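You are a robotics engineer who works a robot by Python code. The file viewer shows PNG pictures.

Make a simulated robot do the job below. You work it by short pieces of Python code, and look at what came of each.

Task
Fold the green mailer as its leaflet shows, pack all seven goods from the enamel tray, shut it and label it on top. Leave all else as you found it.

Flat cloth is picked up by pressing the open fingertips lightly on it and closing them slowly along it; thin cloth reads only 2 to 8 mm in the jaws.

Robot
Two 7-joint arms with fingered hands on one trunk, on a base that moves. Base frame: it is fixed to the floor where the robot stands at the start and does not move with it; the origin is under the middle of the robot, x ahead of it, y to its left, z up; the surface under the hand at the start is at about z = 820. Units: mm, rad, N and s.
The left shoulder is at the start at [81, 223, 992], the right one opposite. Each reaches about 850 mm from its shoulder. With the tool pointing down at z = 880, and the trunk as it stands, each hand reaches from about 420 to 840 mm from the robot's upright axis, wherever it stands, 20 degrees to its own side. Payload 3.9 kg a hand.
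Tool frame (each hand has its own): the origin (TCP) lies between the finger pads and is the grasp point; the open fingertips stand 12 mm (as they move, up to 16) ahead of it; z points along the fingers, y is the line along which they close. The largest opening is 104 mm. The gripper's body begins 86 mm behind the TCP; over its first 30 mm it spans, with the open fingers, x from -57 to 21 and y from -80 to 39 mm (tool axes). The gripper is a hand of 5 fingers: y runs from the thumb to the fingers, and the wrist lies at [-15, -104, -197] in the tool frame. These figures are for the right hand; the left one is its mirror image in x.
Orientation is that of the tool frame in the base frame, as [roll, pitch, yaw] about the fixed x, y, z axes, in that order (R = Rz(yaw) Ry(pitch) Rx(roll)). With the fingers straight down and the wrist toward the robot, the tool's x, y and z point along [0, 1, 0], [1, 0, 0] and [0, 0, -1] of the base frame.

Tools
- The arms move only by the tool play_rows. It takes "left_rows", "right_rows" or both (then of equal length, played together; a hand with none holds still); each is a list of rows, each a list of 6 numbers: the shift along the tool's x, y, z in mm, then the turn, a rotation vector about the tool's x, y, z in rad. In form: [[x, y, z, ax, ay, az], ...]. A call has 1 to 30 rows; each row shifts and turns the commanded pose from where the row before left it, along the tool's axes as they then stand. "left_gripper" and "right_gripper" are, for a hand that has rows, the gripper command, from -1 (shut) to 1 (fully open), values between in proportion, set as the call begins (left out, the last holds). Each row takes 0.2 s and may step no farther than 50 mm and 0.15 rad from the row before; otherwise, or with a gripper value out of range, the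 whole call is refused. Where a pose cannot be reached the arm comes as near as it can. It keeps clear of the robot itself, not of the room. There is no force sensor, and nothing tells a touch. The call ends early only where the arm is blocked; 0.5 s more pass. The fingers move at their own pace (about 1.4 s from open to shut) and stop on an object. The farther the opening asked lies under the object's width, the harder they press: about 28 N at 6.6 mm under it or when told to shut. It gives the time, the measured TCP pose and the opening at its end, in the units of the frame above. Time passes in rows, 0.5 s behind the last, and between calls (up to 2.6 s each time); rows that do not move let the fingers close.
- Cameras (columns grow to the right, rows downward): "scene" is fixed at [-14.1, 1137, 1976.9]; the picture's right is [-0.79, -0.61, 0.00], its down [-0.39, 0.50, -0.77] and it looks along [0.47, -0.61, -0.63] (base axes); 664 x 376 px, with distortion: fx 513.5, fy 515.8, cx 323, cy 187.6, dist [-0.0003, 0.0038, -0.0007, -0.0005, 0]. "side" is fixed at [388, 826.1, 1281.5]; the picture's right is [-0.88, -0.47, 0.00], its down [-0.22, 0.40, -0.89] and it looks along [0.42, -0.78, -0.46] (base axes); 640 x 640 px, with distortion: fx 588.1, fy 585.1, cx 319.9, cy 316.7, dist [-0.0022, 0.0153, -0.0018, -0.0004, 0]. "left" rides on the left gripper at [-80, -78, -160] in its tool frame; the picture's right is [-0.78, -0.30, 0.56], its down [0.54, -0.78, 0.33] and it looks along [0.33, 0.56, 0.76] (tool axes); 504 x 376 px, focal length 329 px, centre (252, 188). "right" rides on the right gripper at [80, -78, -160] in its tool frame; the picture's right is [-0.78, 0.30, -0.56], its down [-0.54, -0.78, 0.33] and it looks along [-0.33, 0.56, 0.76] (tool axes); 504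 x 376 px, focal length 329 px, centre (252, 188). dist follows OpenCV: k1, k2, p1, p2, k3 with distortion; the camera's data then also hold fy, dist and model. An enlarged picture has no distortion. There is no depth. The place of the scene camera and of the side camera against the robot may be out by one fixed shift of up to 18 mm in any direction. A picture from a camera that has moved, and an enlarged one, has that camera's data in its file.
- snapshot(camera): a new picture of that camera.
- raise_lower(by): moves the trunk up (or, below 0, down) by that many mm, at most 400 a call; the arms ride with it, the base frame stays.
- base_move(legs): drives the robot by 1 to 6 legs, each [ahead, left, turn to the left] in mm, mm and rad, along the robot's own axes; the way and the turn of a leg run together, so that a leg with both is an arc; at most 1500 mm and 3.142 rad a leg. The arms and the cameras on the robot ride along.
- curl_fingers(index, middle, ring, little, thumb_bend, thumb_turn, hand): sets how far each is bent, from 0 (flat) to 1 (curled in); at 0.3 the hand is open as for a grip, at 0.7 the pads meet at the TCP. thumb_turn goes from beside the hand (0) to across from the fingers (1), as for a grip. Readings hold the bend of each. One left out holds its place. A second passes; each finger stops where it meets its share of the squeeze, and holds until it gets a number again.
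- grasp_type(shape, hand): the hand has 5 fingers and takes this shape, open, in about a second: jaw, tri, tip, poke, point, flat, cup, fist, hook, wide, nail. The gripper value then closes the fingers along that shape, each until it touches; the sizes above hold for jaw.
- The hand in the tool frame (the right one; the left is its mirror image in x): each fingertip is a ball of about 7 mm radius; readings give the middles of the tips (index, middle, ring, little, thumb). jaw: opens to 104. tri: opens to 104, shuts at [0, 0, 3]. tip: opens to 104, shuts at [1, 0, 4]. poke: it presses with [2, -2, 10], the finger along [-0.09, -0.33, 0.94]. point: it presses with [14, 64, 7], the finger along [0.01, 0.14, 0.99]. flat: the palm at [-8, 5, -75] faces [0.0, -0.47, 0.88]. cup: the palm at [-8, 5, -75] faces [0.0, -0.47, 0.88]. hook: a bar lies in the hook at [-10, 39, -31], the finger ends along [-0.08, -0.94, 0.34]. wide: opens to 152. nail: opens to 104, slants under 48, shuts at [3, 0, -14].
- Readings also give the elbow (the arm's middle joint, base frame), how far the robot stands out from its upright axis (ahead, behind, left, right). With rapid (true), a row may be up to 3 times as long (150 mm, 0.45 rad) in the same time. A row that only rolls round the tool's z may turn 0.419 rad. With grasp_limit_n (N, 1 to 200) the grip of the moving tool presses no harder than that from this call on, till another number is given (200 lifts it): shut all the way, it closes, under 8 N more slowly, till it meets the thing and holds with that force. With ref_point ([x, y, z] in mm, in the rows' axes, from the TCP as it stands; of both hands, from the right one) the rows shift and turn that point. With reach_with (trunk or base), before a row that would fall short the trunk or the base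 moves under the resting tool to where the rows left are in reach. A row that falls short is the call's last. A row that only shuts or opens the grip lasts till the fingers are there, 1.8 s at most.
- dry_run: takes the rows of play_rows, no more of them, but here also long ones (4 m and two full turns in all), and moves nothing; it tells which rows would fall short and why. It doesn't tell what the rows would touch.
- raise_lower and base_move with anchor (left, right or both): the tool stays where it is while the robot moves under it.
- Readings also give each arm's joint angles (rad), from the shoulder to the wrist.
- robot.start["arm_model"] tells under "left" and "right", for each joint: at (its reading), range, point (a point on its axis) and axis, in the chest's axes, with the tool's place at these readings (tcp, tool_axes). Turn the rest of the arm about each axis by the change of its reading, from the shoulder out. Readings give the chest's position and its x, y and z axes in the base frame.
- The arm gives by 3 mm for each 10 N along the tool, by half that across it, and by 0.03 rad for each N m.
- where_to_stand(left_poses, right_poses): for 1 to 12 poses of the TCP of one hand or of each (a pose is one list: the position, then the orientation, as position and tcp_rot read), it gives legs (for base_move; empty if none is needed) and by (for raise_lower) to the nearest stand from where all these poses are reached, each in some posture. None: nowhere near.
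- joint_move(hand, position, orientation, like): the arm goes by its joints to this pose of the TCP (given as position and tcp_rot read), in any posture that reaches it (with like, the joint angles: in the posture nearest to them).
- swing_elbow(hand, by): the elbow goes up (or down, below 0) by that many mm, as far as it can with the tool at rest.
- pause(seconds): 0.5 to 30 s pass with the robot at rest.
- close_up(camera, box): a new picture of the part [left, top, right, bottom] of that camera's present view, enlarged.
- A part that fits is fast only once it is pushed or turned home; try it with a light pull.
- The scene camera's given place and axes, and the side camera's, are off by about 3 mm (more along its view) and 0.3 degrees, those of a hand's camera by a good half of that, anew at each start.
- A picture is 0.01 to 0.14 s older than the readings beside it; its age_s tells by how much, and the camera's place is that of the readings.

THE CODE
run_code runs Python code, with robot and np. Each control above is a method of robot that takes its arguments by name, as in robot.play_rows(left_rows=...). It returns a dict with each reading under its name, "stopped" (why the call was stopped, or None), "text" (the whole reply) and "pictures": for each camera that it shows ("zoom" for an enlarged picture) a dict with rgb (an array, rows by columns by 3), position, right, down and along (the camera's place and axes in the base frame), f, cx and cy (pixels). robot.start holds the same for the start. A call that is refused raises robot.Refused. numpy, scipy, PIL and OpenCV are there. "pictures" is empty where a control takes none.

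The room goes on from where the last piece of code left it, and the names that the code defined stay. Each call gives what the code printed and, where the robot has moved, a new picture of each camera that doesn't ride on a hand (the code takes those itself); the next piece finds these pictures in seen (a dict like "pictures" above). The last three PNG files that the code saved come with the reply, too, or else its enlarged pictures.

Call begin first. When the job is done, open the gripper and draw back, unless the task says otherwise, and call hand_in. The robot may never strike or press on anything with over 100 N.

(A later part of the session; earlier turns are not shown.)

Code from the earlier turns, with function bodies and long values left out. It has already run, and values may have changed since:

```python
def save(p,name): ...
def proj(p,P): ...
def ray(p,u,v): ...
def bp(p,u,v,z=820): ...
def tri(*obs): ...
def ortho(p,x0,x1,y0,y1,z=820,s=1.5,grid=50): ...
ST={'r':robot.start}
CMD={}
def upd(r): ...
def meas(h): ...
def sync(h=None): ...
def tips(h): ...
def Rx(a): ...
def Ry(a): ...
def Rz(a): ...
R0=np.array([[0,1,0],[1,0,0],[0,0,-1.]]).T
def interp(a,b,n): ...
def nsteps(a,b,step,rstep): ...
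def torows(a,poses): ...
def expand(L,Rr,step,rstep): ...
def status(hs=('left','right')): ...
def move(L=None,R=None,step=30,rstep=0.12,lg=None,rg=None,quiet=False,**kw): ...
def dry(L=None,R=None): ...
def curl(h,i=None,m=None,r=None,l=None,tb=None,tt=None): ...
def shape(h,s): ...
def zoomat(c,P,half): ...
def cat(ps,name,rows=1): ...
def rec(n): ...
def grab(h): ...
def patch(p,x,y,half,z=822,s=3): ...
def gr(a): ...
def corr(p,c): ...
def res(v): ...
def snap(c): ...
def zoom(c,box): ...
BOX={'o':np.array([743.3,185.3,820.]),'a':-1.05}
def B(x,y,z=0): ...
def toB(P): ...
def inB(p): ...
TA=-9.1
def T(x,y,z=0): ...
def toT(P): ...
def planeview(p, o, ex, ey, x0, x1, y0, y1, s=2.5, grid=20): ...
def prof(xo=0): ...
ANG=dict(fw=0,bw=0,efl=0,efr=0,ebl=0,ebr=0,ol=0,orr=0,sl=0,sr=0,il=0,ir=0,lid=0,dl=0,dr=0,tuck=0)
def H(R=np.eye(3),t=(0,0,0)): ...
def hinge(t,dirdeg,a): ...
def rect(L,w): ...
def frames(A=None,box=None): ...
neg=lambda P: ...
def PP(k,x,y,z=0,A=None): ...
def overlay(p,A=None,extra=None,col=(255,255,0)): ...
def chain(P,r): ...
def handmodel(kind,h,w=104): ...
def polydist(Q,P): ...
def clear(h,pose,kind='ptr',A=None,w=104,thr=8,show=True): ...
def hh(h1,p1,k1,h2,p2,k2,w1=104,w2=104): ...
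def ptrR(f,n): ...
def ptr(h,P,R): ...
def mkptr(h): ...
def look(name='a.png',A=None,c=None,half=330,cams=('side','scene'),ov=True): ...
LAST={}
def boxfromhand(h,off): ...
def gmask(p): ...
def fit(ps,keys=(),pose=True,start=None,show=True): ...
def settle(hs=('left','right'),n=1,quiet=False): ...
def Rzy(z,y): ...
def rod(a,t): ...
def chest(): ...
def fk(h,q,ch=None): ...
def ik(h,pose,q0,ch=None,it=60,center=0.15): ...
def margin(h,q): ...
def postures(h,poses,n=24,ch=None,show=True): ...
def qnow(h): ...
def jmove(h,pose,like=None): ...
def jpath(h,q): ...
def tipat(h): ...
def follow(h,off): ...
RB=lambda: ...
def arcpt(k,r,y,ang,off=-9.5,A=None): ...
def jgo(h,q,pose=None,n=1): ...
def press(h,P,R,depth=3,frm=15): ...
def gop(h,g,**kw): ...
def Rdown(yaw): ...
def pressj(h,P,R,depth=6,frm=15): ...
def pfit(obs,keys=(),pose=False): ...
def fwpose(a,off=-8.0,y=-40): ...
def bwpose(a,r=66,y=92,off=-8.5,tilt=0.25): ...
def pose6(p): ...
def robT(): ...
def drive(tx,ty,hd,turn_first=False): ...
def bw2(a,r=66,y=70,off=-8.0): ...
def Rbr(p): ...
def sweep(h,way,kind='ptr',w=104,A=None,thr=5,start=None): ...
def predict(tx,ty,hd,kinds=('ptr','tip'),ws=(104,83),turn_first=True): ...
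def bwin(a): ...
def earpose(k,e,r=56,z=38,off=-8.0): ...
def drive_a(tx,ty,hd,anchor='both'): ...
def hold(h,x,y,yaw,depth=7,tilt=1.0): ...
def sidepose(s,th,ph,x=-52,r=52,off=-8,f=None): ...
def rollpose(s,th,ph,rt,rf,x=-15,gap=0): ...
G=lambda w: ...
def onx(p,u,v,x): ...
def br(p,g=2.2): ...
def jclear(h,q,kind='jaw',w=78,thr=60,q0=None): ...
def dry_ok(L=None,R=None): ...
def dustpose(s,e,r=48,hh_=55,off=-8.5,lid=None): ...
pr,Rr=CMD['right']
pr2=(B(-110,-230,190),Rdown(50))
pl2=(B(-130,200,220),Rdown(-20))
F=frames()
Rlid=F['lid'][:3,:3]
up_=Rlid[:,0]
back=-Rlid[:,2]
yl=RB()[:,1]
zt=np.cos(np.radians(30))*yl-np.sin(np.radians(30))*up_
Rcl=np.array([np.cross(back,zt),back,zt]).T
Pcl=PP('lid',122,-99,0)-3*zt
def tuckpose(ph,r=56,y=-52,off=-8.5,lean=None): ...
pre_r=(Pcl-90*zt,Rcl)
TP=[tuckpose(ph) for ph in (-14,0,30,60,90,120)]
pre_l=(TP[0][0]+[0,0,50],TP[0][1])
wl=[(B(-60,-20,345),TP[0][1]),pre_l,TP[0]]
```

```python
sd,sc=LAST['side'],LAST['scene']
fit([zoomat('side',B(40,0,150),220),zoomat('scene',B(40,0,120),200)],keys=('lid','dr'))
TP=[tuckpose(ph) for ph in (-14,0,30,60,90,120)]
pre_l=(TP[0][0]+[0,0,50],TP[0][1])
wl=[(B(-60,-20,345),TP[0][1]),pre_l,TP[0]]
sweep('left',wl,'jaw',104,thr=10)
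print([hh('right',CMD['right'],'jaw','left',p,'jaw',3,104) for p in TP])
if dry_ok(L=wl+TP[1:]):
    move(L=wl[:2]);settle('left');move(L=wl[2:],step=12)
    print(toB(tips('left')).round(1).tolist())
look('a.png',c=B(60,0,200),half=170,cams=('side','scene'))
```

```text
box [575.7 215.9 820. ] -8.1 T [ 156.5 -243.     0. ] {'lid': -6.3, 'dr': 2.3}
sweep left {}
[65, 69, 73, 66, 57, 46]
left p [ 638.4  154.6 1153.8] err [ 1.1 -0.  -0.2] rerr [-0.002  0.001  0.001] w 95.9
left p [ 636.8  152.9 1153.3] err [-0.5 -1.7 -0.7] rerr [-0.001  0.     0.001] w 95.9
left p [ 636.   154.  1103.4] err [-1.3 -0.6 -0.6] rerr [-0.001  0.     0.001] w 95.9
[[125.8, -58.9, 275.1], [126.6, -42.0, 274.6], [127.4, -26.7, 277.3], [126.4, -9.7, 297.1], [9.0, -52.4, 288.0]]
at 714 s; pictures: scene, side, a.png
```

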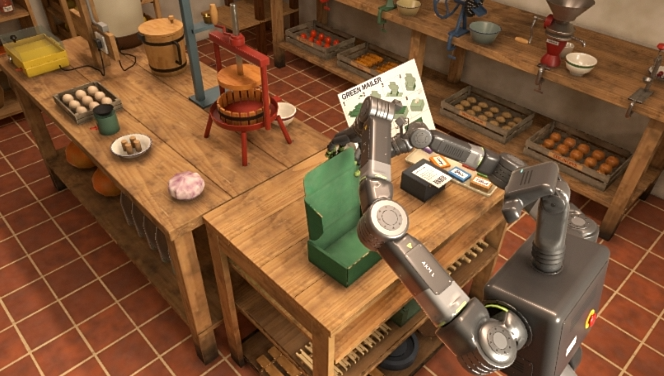

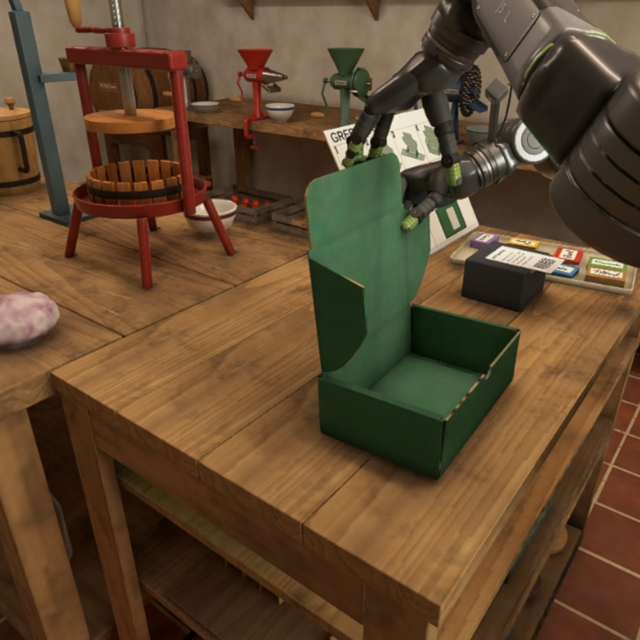

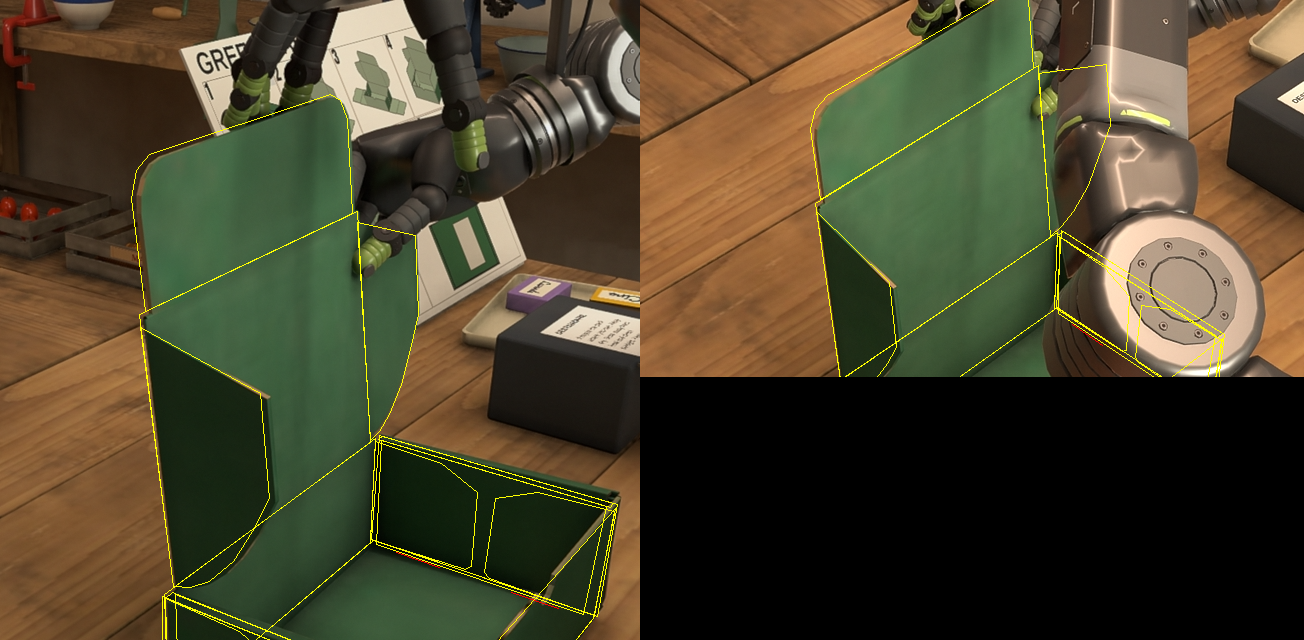

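```python
move(L=[tuckpose(ph)[0:2] for ph in (0,12,25,38,50)],step=10)
look('a.png',A=dict(tuck=50),c=B(40,0,170),half=190,cams=('side','scene','right'))
```

```text
left p [ 576.   164.2 1091.5] err [-1.4  1.1  1.9] rerr [ 0.002 -0.005 -0.001] w 96.9
at 720 s; pictures: scene, side, a.png
```

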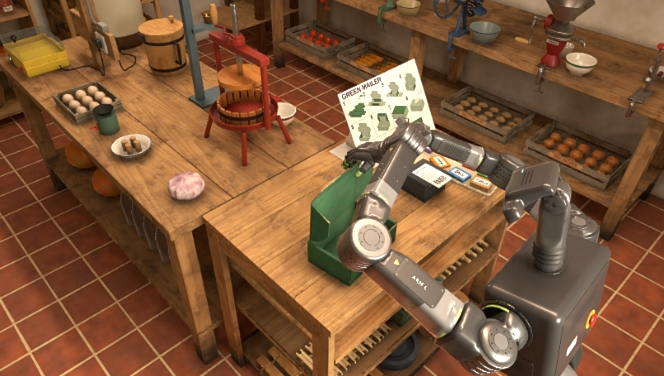

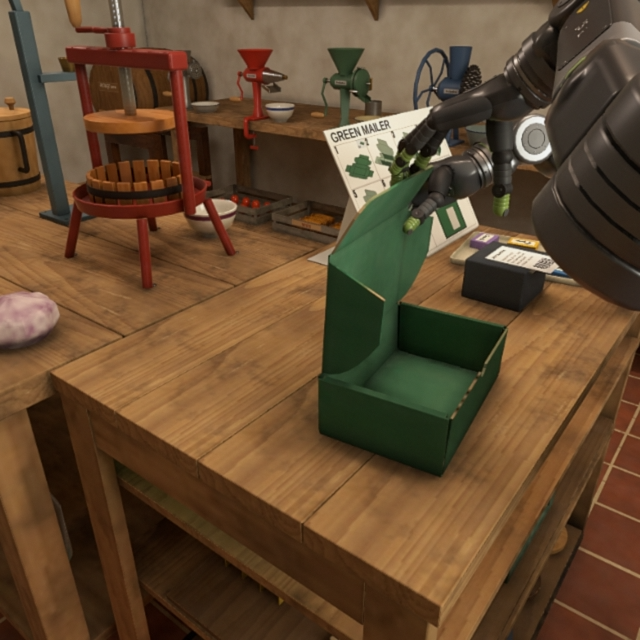

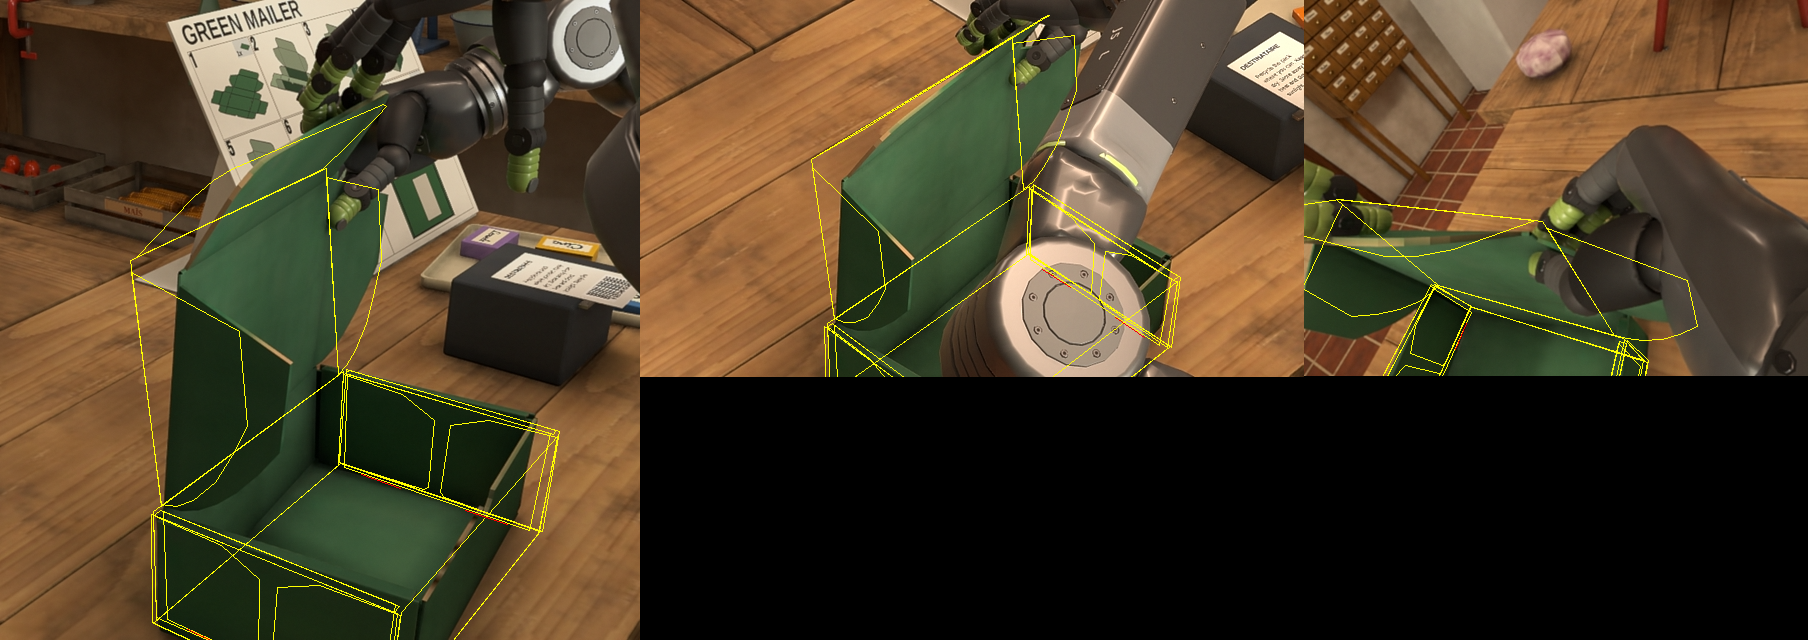

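```python
def refit(keys,c=None,cams=('side','scene')):
    c=B(30,0,120) if c is None else c
    ps=[zoomat(k,c,230 if k=='side' else 200) for k in cams]
    fit(ps,keys=keys);return ps
BOX['a']+=7;BOX['o']=BOX['o']+[10,-3,0];ANG.update(lid=4,tuck=30)
ps=refit(('lid','tuck'))
cat([overlay(p) for p in ps],'a.png')
Fi=np.linalg.inv(frames()['tuck']);print([(Fi@np.r_[t,1])[:3].round(1).tolist() for t in tips('left')[:3]])
Fi=np.linalg.inv(frames()['lid']);print([(Fi@np.r_[t,1])[:3].round(1).tolist() for t in tips('right')])
```

```text
box [582.5 209.7 820. ] -2.5 T [ 164.1 -248.     0. ] {'lid': 5.8, 'tuck': 28.1}
[[49.2, -57.6, -13.0], [47.6, -40.9, -15.1], [49.1, -25.7, -18.1]]
[[124.3, -97.2, -13.5], [109.6, -104.2, -13.7], [98.9, -116.2, -12.4], [92.9, -134.3, -7.6], [120.3, -99.8, -1.2]]
at 722 s; pictures: a.png
```

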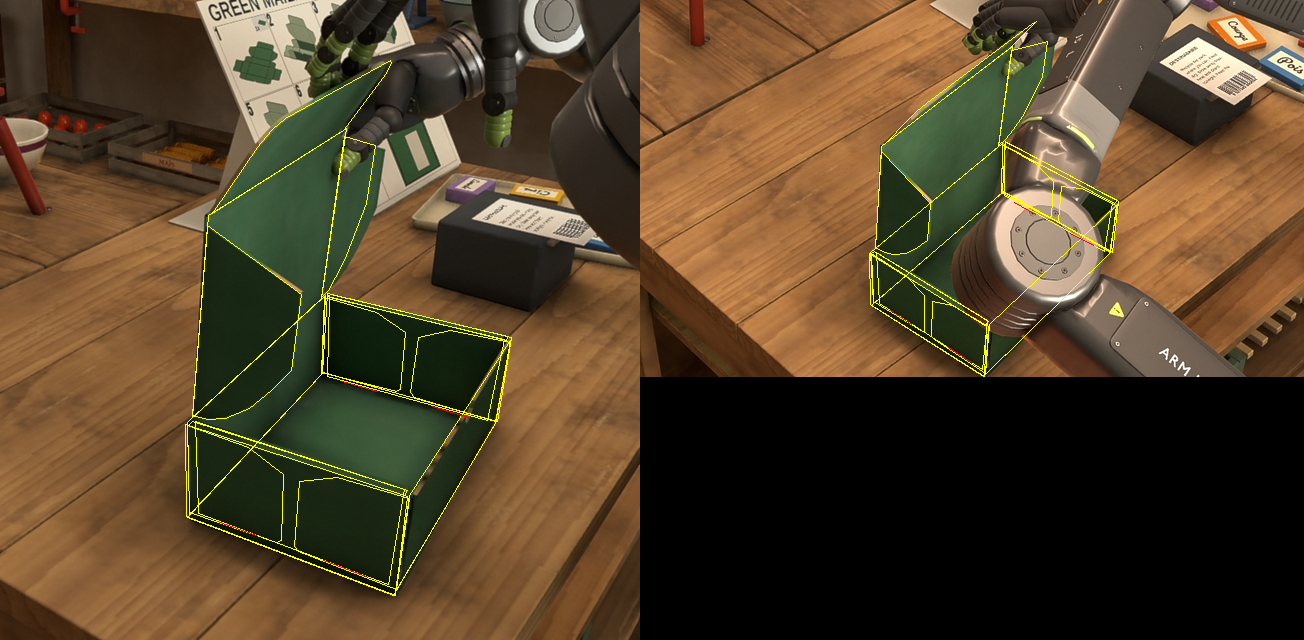

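```python
ANG['lid']=4.5
def tp2(ph): return tuckpose(ph,r=54,y=-55,lean=np.interp(ph,[30,60,120],[8,12,24]))
move(L=[tp2(ph) for ph in (40,50,60,70,80)],step=10)
ANG['tuck']=72
ps=refit(('lid','tuck'))
cat([overlay(p) for p in ps]+[overlay(snap('right'))],'a.png')
Fi=np.linalg.inv(frames()['tuck']);print([(Fi@np.r_[t,1])[:3].round(1).tolist() for t in tips('left')[:3]])
Fi=np.linalg.inv(frames()['lid']);print([(Fi@np.r_[t,1])[:3].round(1).tolist() for t in tips('right')])
```

```text
left p [ 541.2  157.4 1050.5] err [0.1 0.9 0.6] rerr [ 0.001 -0.01   0.003] w 95.3
box [581.7 204.6 820. ] 1.7 T [ 164.1 -253.3    0. ] {'lid': 5.9, 'tuck': 94.9}
[[55.9, -55.7, -22.3], [48.0, -39.4, -24.3], [46.6, -24.1, -27.0]]
[[128.2, -94.6, -5.8], [110.7, -104.9, -6.4], [98.2, -116.5, -2.4], [93.7, -135.4, 4.9], [122.4, -98.9, 5.5]]
at 729 s; pictures: scene, side, a.png
```

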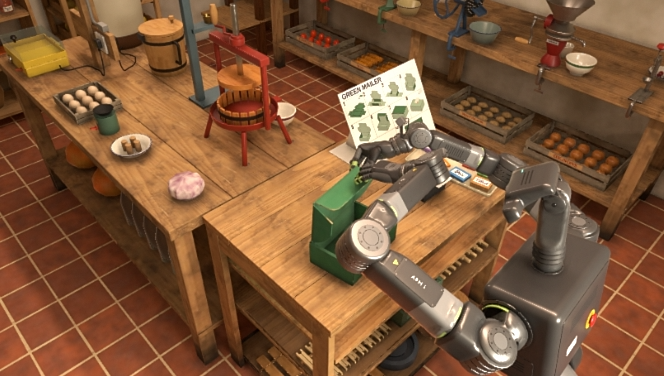

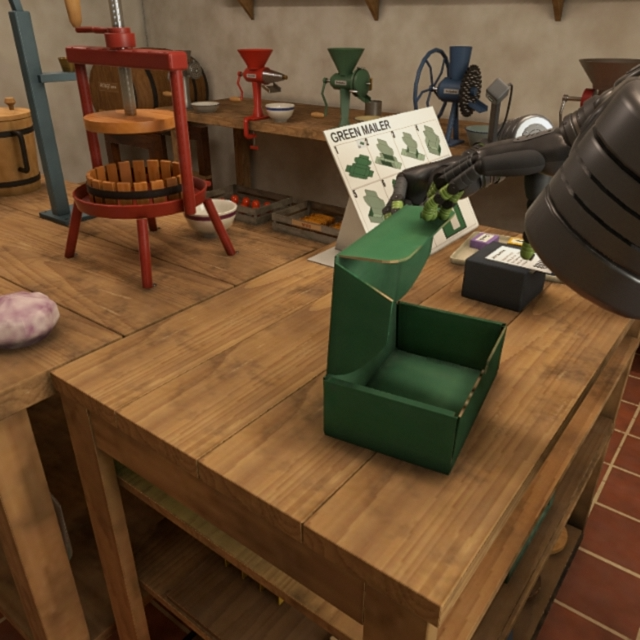

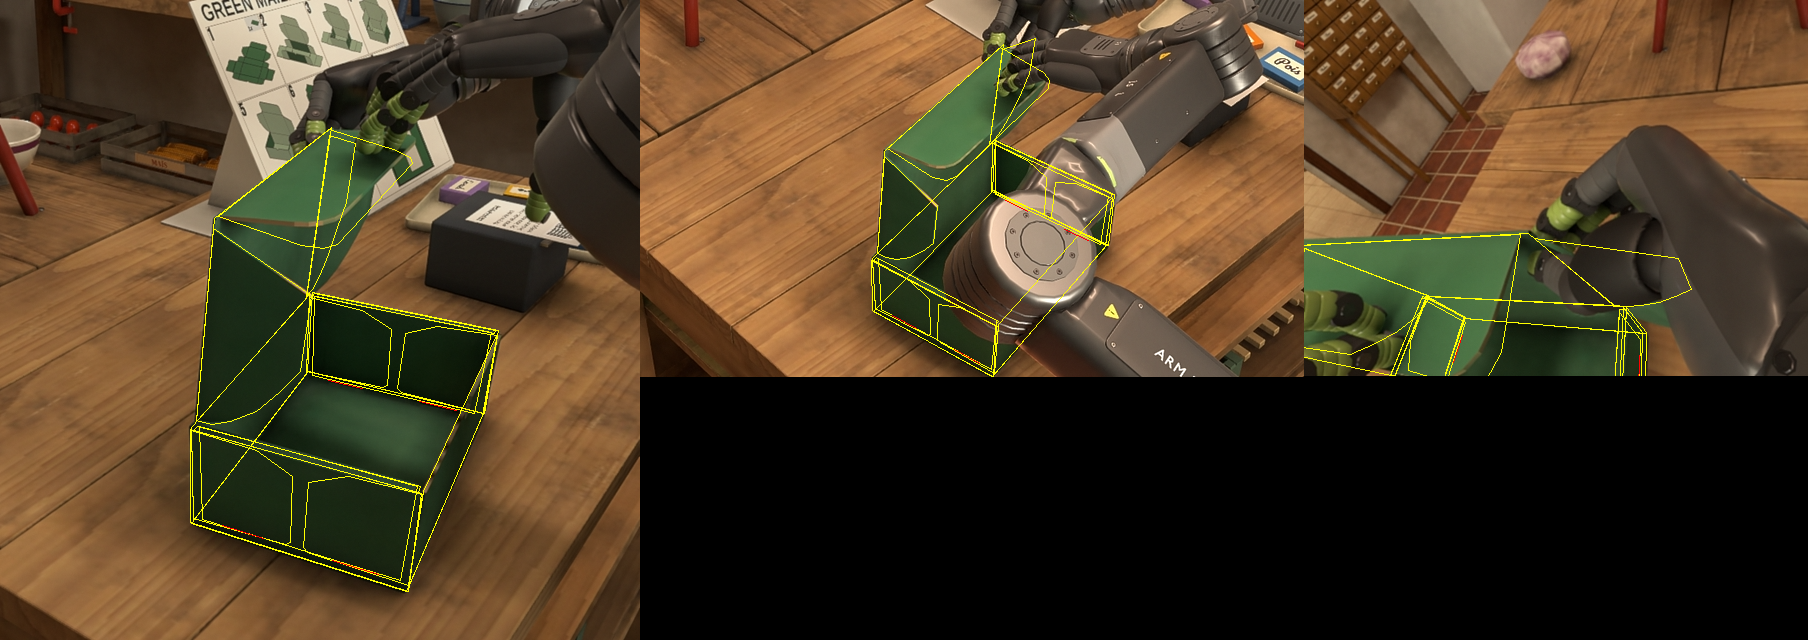

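```python
ANG['tuck']=78
def tp2(ph): return tuckpose(ph,r=52,y=-55,off=-7.5,lean=np.interp(ph,[30,60,120],[8,12,24]))
move(L=[tp2(ph) for ph in (85,95,104)],step=8)
ANG['tuck']=103
ps=refit(('lid',))
Fi=np.linalg.inv(frames()['tuck']);print([(Fi@np.r_[t,1])[:3].round(1).tolist() for t in tips('left')[:3]])
cat([overlay(p) for p in ps]+[overlay(snap('right'))],'a.png')
move(L=[tp2(ph) for ph in (85,65,50)],step=12)
p,Rl=CMD['left'];move(L=[(p+RB()@[0,0,45],Rl),(p+RB()@[-110,120,45],Rl)])
gop('right',G(40))
ANG['tuck']=68
look('b.png',c=B(40,0,150),half=190,cams=('side','scene','right'))
```

```text
left p [ 540.2  147.5 1021.3] err [-2.5 -0.9  0.8] rerr [ 0.001 -0.004  0.003] w 95.2
box [580.2 206.2 820. ] 0.0 T [ 162.4 -251.9    0. ] {'lid': 3.9}
[[65.4, -63.2, -4.9], [56.7, -46.2, -7.0], [57.5, -30.9, -9.5]]
left p [ 556.   152.  1076.3] err [-1.8  0.8 -1.7] rerr [-0.002  0.001 -0.   ] w 97.4
left p [ 449.2  273.2 1123.4] err [1.4 2.1 0.4] rerr [-0.004 -0.002  0.001] w 97.4
at 743 s; pictures: scene, side, a.png, b.png
```

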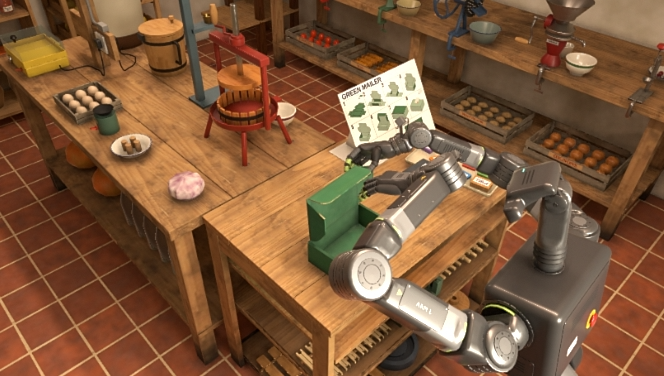

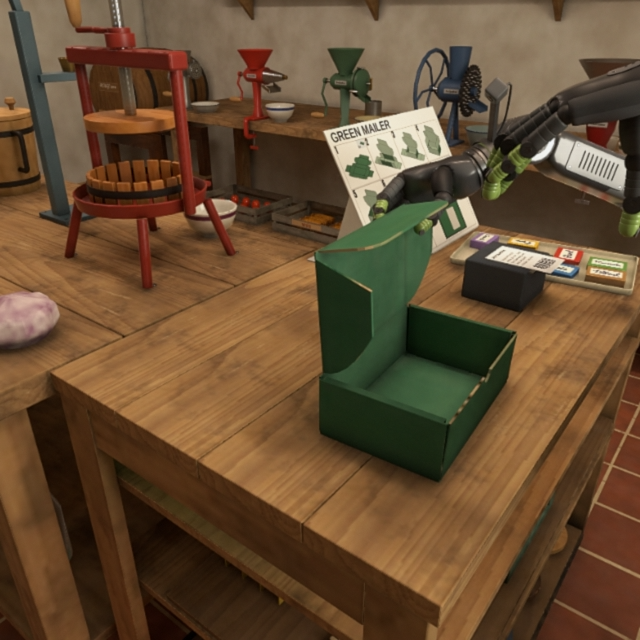

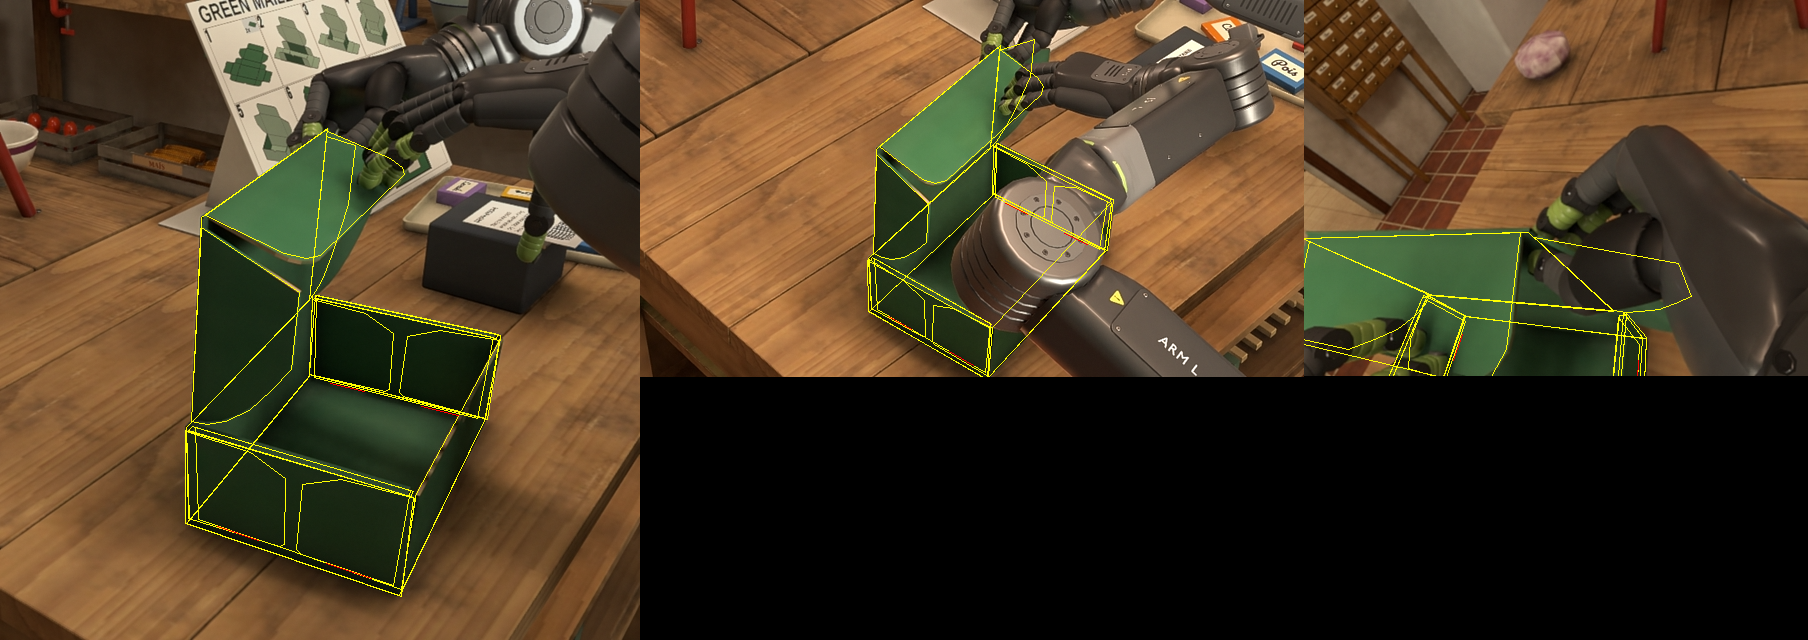

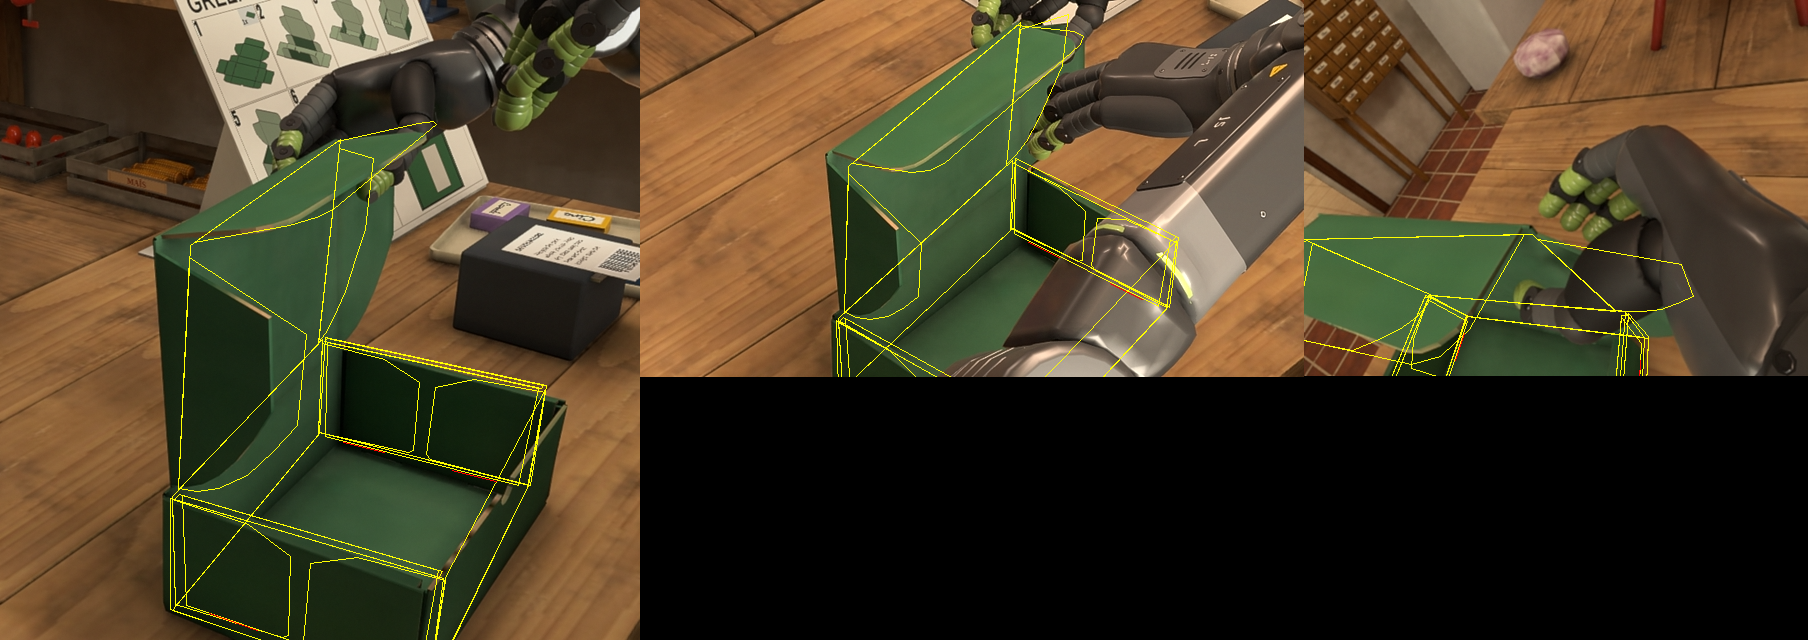

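```python
move(R=[(Pcl-100*zt,Rcl)],step=20)
pr2=(B(-60,-300,210),Rdown(50));sweep('right',[pr2],'jaw',40,thr=15)
if dry_ok(R=[pr2]): move(R=[pr2])
ANG.update(lid=-2,dr=0);BOX['a']=-4.5
ps=refit(('lid','dr'))
if predict(-400,-385,3,('jaw','jaw'),(104,40),turn_first=False): drive(-400,-385,3)
for yaw,xy in ((-60,(-20,25)),(-45,(-18,20)),(-30,(-10,10))):
    ph=(B(*xy,13.3),Rdown(yaw)@Rx(1));print(yaw,end='');clear('left',ph,'jaw',None,78,thr=25)
    print([hh('left',ph,'jaw','right',dustpose(-1,e)[0],'ptr',78) for e in (90,130)])
DP=[dustpose(-1,e)[0] for e in (-15,0,30,60,90,110,130)]
for p,e in zip(DP,(0,0,30,60,90,110,130)): clear('right',p,'ptr',dict(dr=e),thr=15)
oo=postures('right',DP)
cat([overlay(p) for p in ps],'a.png')
```

```text
right p [ 659.5   16.6 1074.7] err [ 4.6 -0.8  3.2] rerr [-0.001 -0.002 -0.003] w 40.6
sweep right {}
right p [ 521.5  -95.3 1032.5] err [ 1.2 -1.5  2.5] rerr [-0.003  0.002  0.001] w 40.6
box [575.8 214.  820. ] -4.6 T [ 156.8 -244.9    0. ] {'lid': -2.4, 'dr': 10.3}
sweep left {}
left ends [-128.  -17.  303.]
sweep right {}
right ends [ -23. -374.  210.]
drive None (array([-400.08569351, -381.57941224]), np.float64(2.568281135508615))
-60    left [(-1, 'fist', 'base'), (0, 'index', 'base'), (1, 'fist', 'table'), (2, 'index', 'table'), (2, 'thumb', 'base'), (4, 'thumb', 'table'), (24, 'wrist', 'dl')]
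[112, 87]
-45    left [(-1, 'fist', 'base'), (0, 'index', 'base'), (1, 'fist', 'table'), (2, 'index', 'table'), (2, 'thumb', 'base'), (4, 'thumb', 'table'), (18, 'thumb', 'fw')]
[108, 83]
-30    left [(-1, 'fist', 'base'), (0, 'index', 'base'), (1, 'fist', 'table'), (2, 'index', 'table'), (2, 'thumb', 'base'), (4, 'thumb', 'table'), (19, 'fist', 'bw'), (19, 'thumb', 'fw')]
[101, 74]
    right [(12, 'index', 'dr')]
    right [(0, 'index', 'dr')]
    right [(0, 'index', 'dr')]
    right [(0, 'index', 'dr')]
    right [(0, 'index', 'dr')]
    right [(0, 'index', 'dr')]
    right [(0, 'index', 'dr')]
at 755 s; pictures: scene, side, a.png
```

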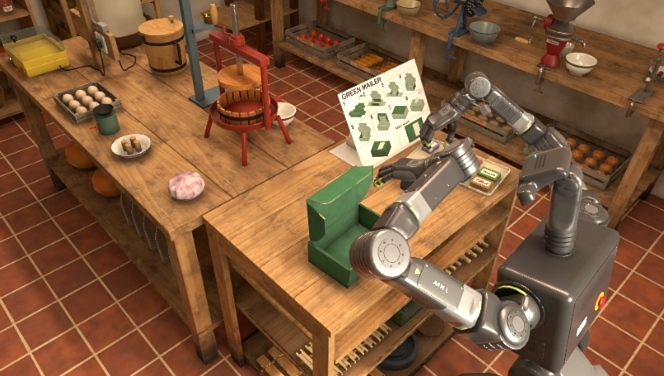

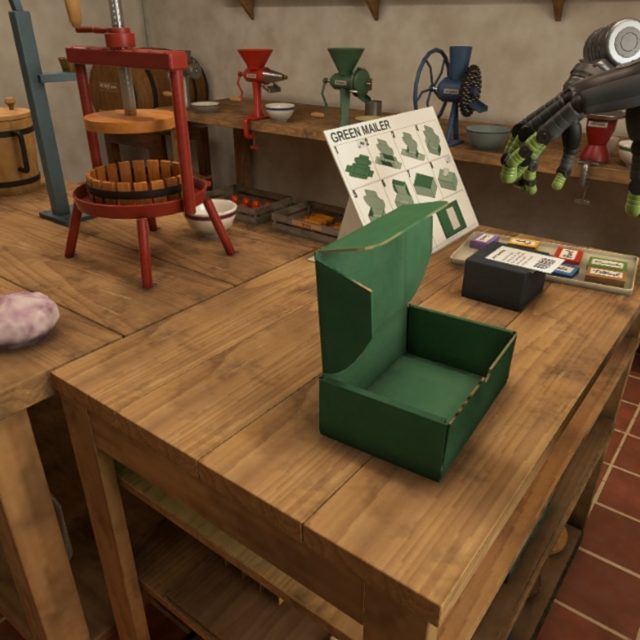

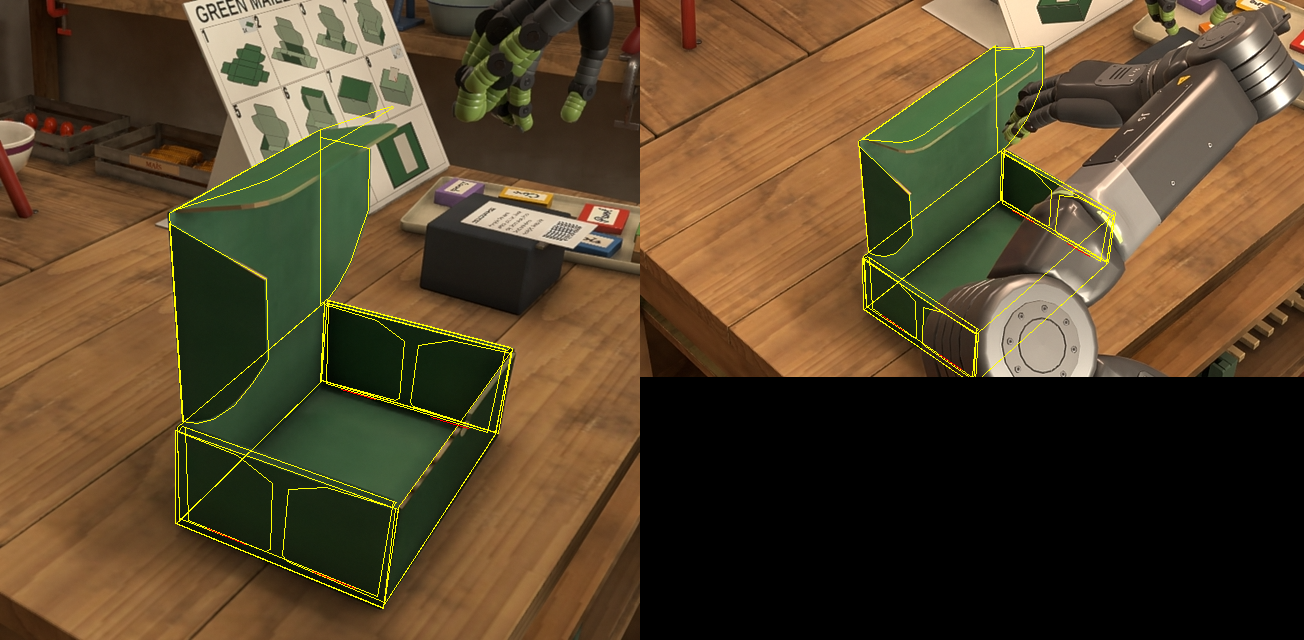

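```python
pfit([(ps[0],'tuck',[(72,-85),(72,85)],(310,180)),(ps[0],'tuck',[(72,-85),(72,85)],(370,141)),(ps[0],'tuck',[(0,102),(55,102)],(250,205)),(ps[1],'tuck',[(0,102),(55,102)],(905-640,152))],keys=('tuck',))
print(toT(chest()[0]).round(),qnow('right').round(2))
for e in (-15,-5,0,10,30):
    p=dustpose(-1,e)[0];q,er=ik('right',p,qnow('right'),it=100,center=.6);print(e,round(er,1),q.round(2),toT(fk('right',q)[2][5]).round(),toT(fk('right',q)[2][1]).round())
```

```text
box [575.8 214.  820. ] -4.6 T [ 156.8 -244.9    0. ] {'tuck': 78.1} res [-0.2  0.8  0.8 -0.4]
[-378. -384.  229.] [ 1.77  0.89 -0.97  1.44  1.76 -1.59 -0.37]
-15 22.5 [ 1.78  0.08 -0.76  0.03  1.64 -1.67 -1.58] [ 299. -621.  250.] [-331. -606.  222.]
-5 9.4 [ 1.66  0.19 -0.71  0.38  1.64 -1.66 -1.41] [ 294. -625.  251.] [-331. -606.  222.]
0 5.4 [ 1.78  0.08 -0.73  0.03  1.63 -1.68 -1.59] [ 299. -625.  253.] [-331. -606.  222.]
10 0.0 [ 1.62  0.28 -0.85  0.55  1.78 -1.59 -1.29] [ 285. -630.  251.] [-331. -606.  222.]
30 0.0 [ 1.51  0.45 -0.87  0.96  1.81 -1.45 -1.03] [ 245. -630.  253.] [-331. -606.  222.]
at 755 s; pictures: none, as the robot has not moved
```

```python
pf=(B(-78,15,50),Rdown(0))
way=[(pf[0]+[0,0,70],pf[1]),pf]
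sweep('left',way,'jaw',40,thr=10)
newo=T(122,-262,0);newa=TA-2
tgt=(newo+Rz(newa)@[-78,15,50.5],Rz(newa)@R0)
if dry_ok(L=way+[tgt]):
    move(L=way[:1],lg=G(40));settle('left');move(L=way[1:],step=15)
    gop('left',-1,grasp_limit_n=15);print(toB(tips('left')).round(1)[[0,1,2,4]].tolist())
    move(L=[tgt],step=8,rstep=.02)
    gop('left',G(40),grasp_limit_n=200)
    BOX['o']=newo;BOX['a']=newa
    move(L=[(tgt[0]+[0,0,70],tgt[1])],step=15)
ps=refit(('lid',))
cat([overlay(p) for p in ps],'a.png')
for e in (-15,0):
    p=dustpose(-1,e)[0];q,er=ik('right',p,qnow('right'),it=100,center=.6);print(e,round(er,1),q.round(2))
```

```text
sweep left {}
left p [501.3 234.5 941.5] err [ 2.  -0.7  1.5] rerr [0.001 0.004 0.   ] w 38.9
left p [498.8 234.7 937.4] err [-0.5 -0.5 -2.6] rerr [0.001 0.004 0.   ] w 38.9
left p [499.6 236.7 866.4] err [ 0.3  1.5 -3.6] rerr [0.001 0.004 0.002] w 38.9
[[-70.4, 10.0, 43.6], [-71.3, 27.6, 43.2], [-72.1, 43.9, 46.7], [-84.2, 15.9, 43.5]]
left p [464.8 231.8 870.4] err [-0.3 -0.5 -0.1] rerr [-0.    -0.008  0.002] w 0.1
left p [465.5 233.6 941.2] err [0.4 1.3 0.7] rerr [ 0.001 -0.008  0.001] w 39.4
box [543.8 217.  820. ] 0.7 T [ 124.7 -246.9    0. ] {'lid': -1.7}
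-15 21.5 [ 1.79  0.06 -0.79  0.03  1.68 -1.73 -1.63]
0 4.7 [ 1.72  0.13 -0.75  0.22  1.67 -1.73 -1.53]
at 768 s; pictures: scene, side, a.png
```

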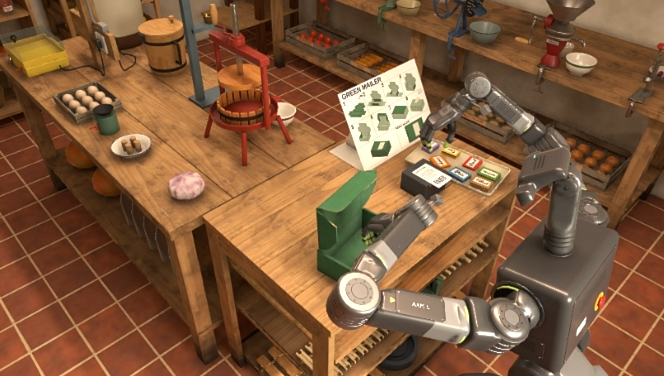

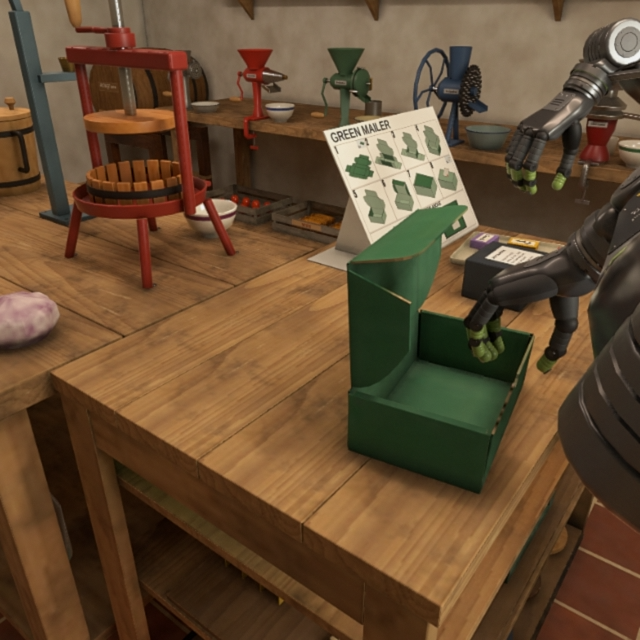

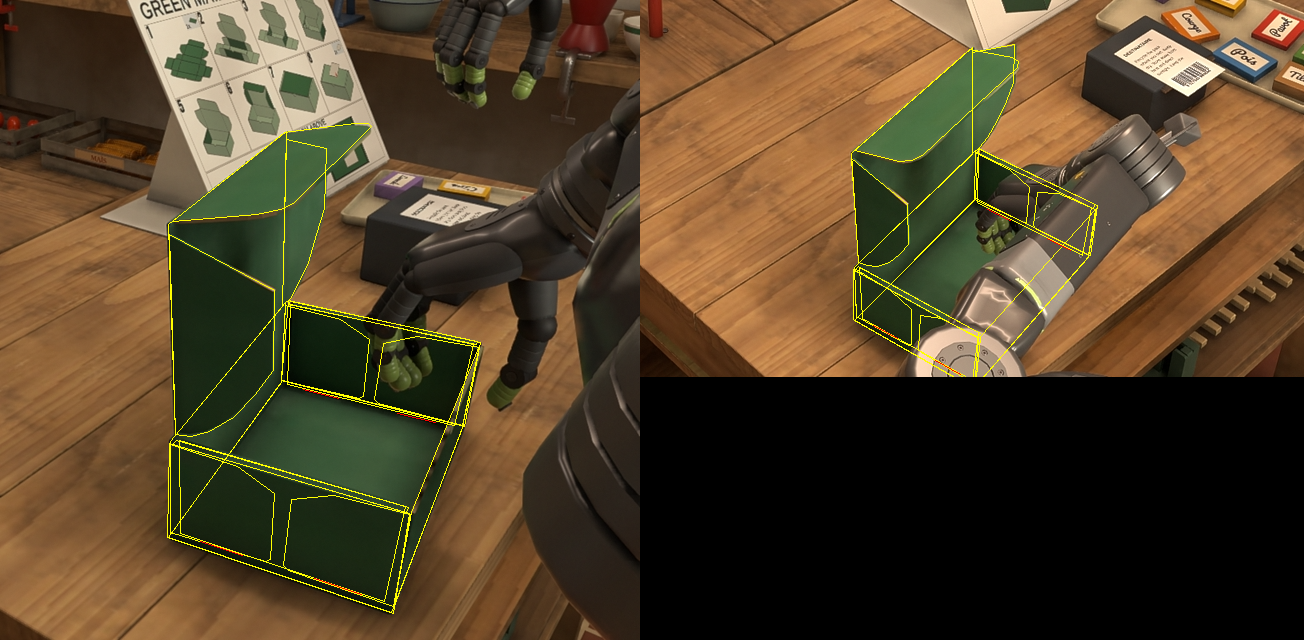

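```python
pf=(B(-78,15,50),Rdown(-9))
way=[(pf[0]+[0,0,70],pf[1]),pf]
newo=T(122,-258,0);newa=TA-3
tgt=(newo+Rz(newa)@[-78,15,50.5],Rz(newa-11)@R0)
if dry_ok(L=way+[tgt]):
    move(L=way[:1],lg=G(40));settle('left');move(L=way[1:],step=15)
    gop('left',-1,grasp_limit_n=15);print(toB(tips('left')).round(1)[[0,1,2,4]].tolist())
    move(L=[tgt],step=8,rstep=.025)
    gop('left',G(40),grasp_limit_n=200)
    BOX['o']=newo;BOX['a']=newa
    move(L=[(tgt[0]+[0,0,70],tgt[1])],step=15)
ps=refit(('lid',))
cat([overlay(p) for p in ps],'a.png')
for e in (-15,0):
    p=dustpose(-1,e)[0];q,er=ik('right',p,qnow('right'),it=100,center=.6);print(e,round(er,1),q.round(2))
```

```text
left p [464.5 231.  939.8] err [-1.1 -0.1 -0.2] rerr [ 0.001 -0.005 -0.001] w 39.4
left p [466.3 231.4 939.2] err [ 0.7  0.3 -0.8] rerr [ 0.001 -0.005 -0.001] w 39.4
left p [468.1 232.5 870.5] err [2.5 1.4 0.5] rerr [ 0.001 -0.005 -0.003] w 39.4
[[-71.1, 9.2, 46.5], [-70.7, 26.8, 48.1], [-70.1, 43.3, 50.5], [-85.0, 17.8, 47.1]]
left p [468.2 237.2 870. ] err [ 2.  -0.4 -0.5] rerr [-0.    -0.001  0.003] w 0.0
left p [466.1 237.9 938.3] err [-0.1  0.3 -2.2] rerr [-0.003 -0.    -0.001] w 41.1
box [541.7 220.4 820. ] -1.4 T [ 122.2 -243.9    0. ] {'lid': -1.5}
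-15 1.2 [ 1.74  0.09 -0.72  0.13  1.63 -1.7  -1.56]
0 0.0 [ 1.64  0.24 -0.86  0.48  1.81 -1.66 -1.39]
at 778 s; pictures: scene, side, a.png
```

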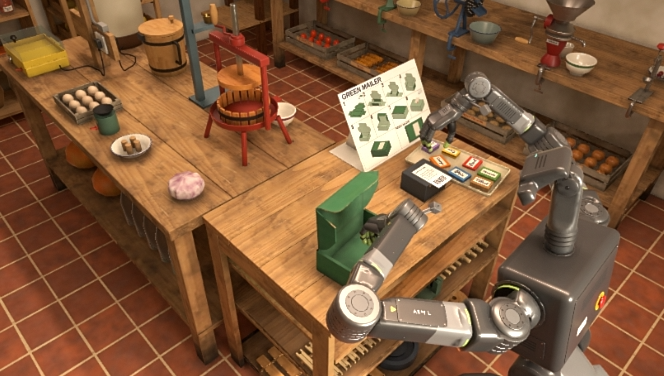

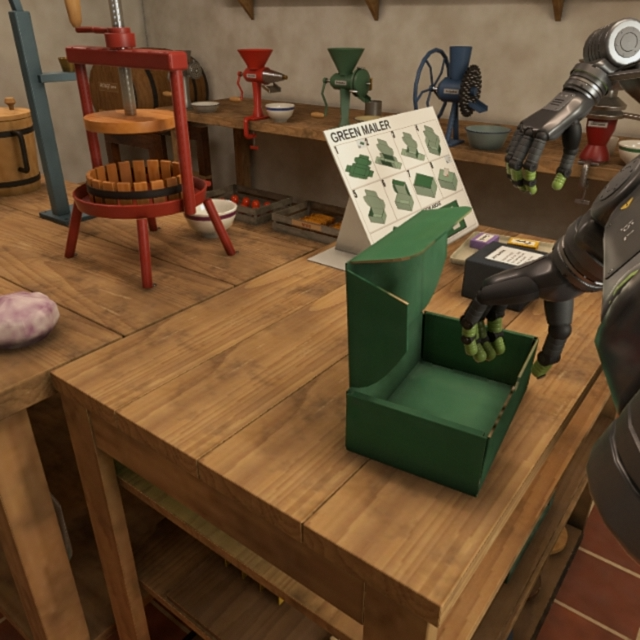

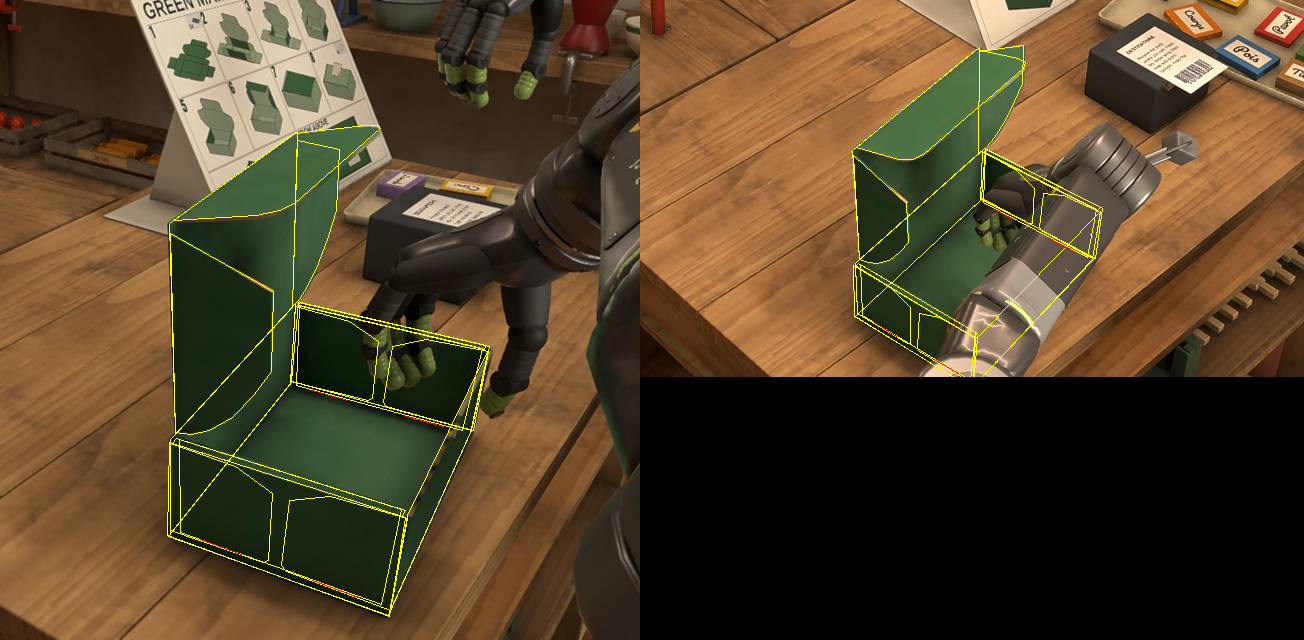

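```python
Rh=Rdown(-50)@Rx(1)
way=[(B(-50,20,120),Rh),(B(-18,20,95),Rh),(B(-18,20,40),Rh)]
sweep('left',way,'jaw',78,thr=10)
if dry_ok(L=way):
    move(L=way[:1],lg=0.5);move(L=way[1:],step=20)
    hold('left',-18,20,-50,depth=7)
mkptr('right')
p0=dustpose(-1,-6)[0]
wr=[(p0[0]+RB()@[-8,-60,25],p0[1]),p0]
sweep('right',wr,'ptr',thr=12)
if dry_ok(R=wr+[dustpose(-1,e)[0] for e in (0,30,60,90,130)]):
    move(R=wr[:1]);settle('right');move(R=wr[1:],step=15);print(toB(tips('right')[0]).round(1))
look('a.png',c=B(40,-80,100),half=200,cams=('side','scene','right'))
```

```text
sweep left {}
left p [491.7 241.9 938.3] err [-0.5  0.3 -1.7] rerr [ 0.     0.003 -0.005] w 75.5
left p [524.1 241.7 857.5] err [-0.1  0.9 -2.5] rerr [-0.     0.002  0.001] w 75.5
left p [524.1 240.7 832.7] err [-0.1 -0.1  6.4] rerr [-0.012 -0.014  0.001] w 75.0
tips [[6.3, -18.9, 8.5], [19.5, -6.9, 9.5], [34.1, 2.1, 11.4], [45.2, 11.7, 27.7], [-49.2, 55.7, 10.3]]
[0.41, 0.41, 0.4, 0.4, 0.41, 0.99]
right [ 12.5  96.9 -24.3] [0.0, 1.0, 1.0, 0.99, 0.99, 0.87]
sweep right {}
right p [634.9 -85.8 927.7] err [ 0.5 -2.3 -2.3] rerr [-0.    -0.001 -0.004] w 50.3
right p [632.8 -81.4 930.7] err [-1.6  2.1  0.7] rerr [-0.004 -0.002  0.002] w 50.3
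right p [646.1 -23.  906.3] err [2.3 0.7 1.3] rerr [-0.003  0.001  0.005] w 50.3
[  97.2 -153.   133.7]
at 792 s; pictures: scene, side, a.png
```

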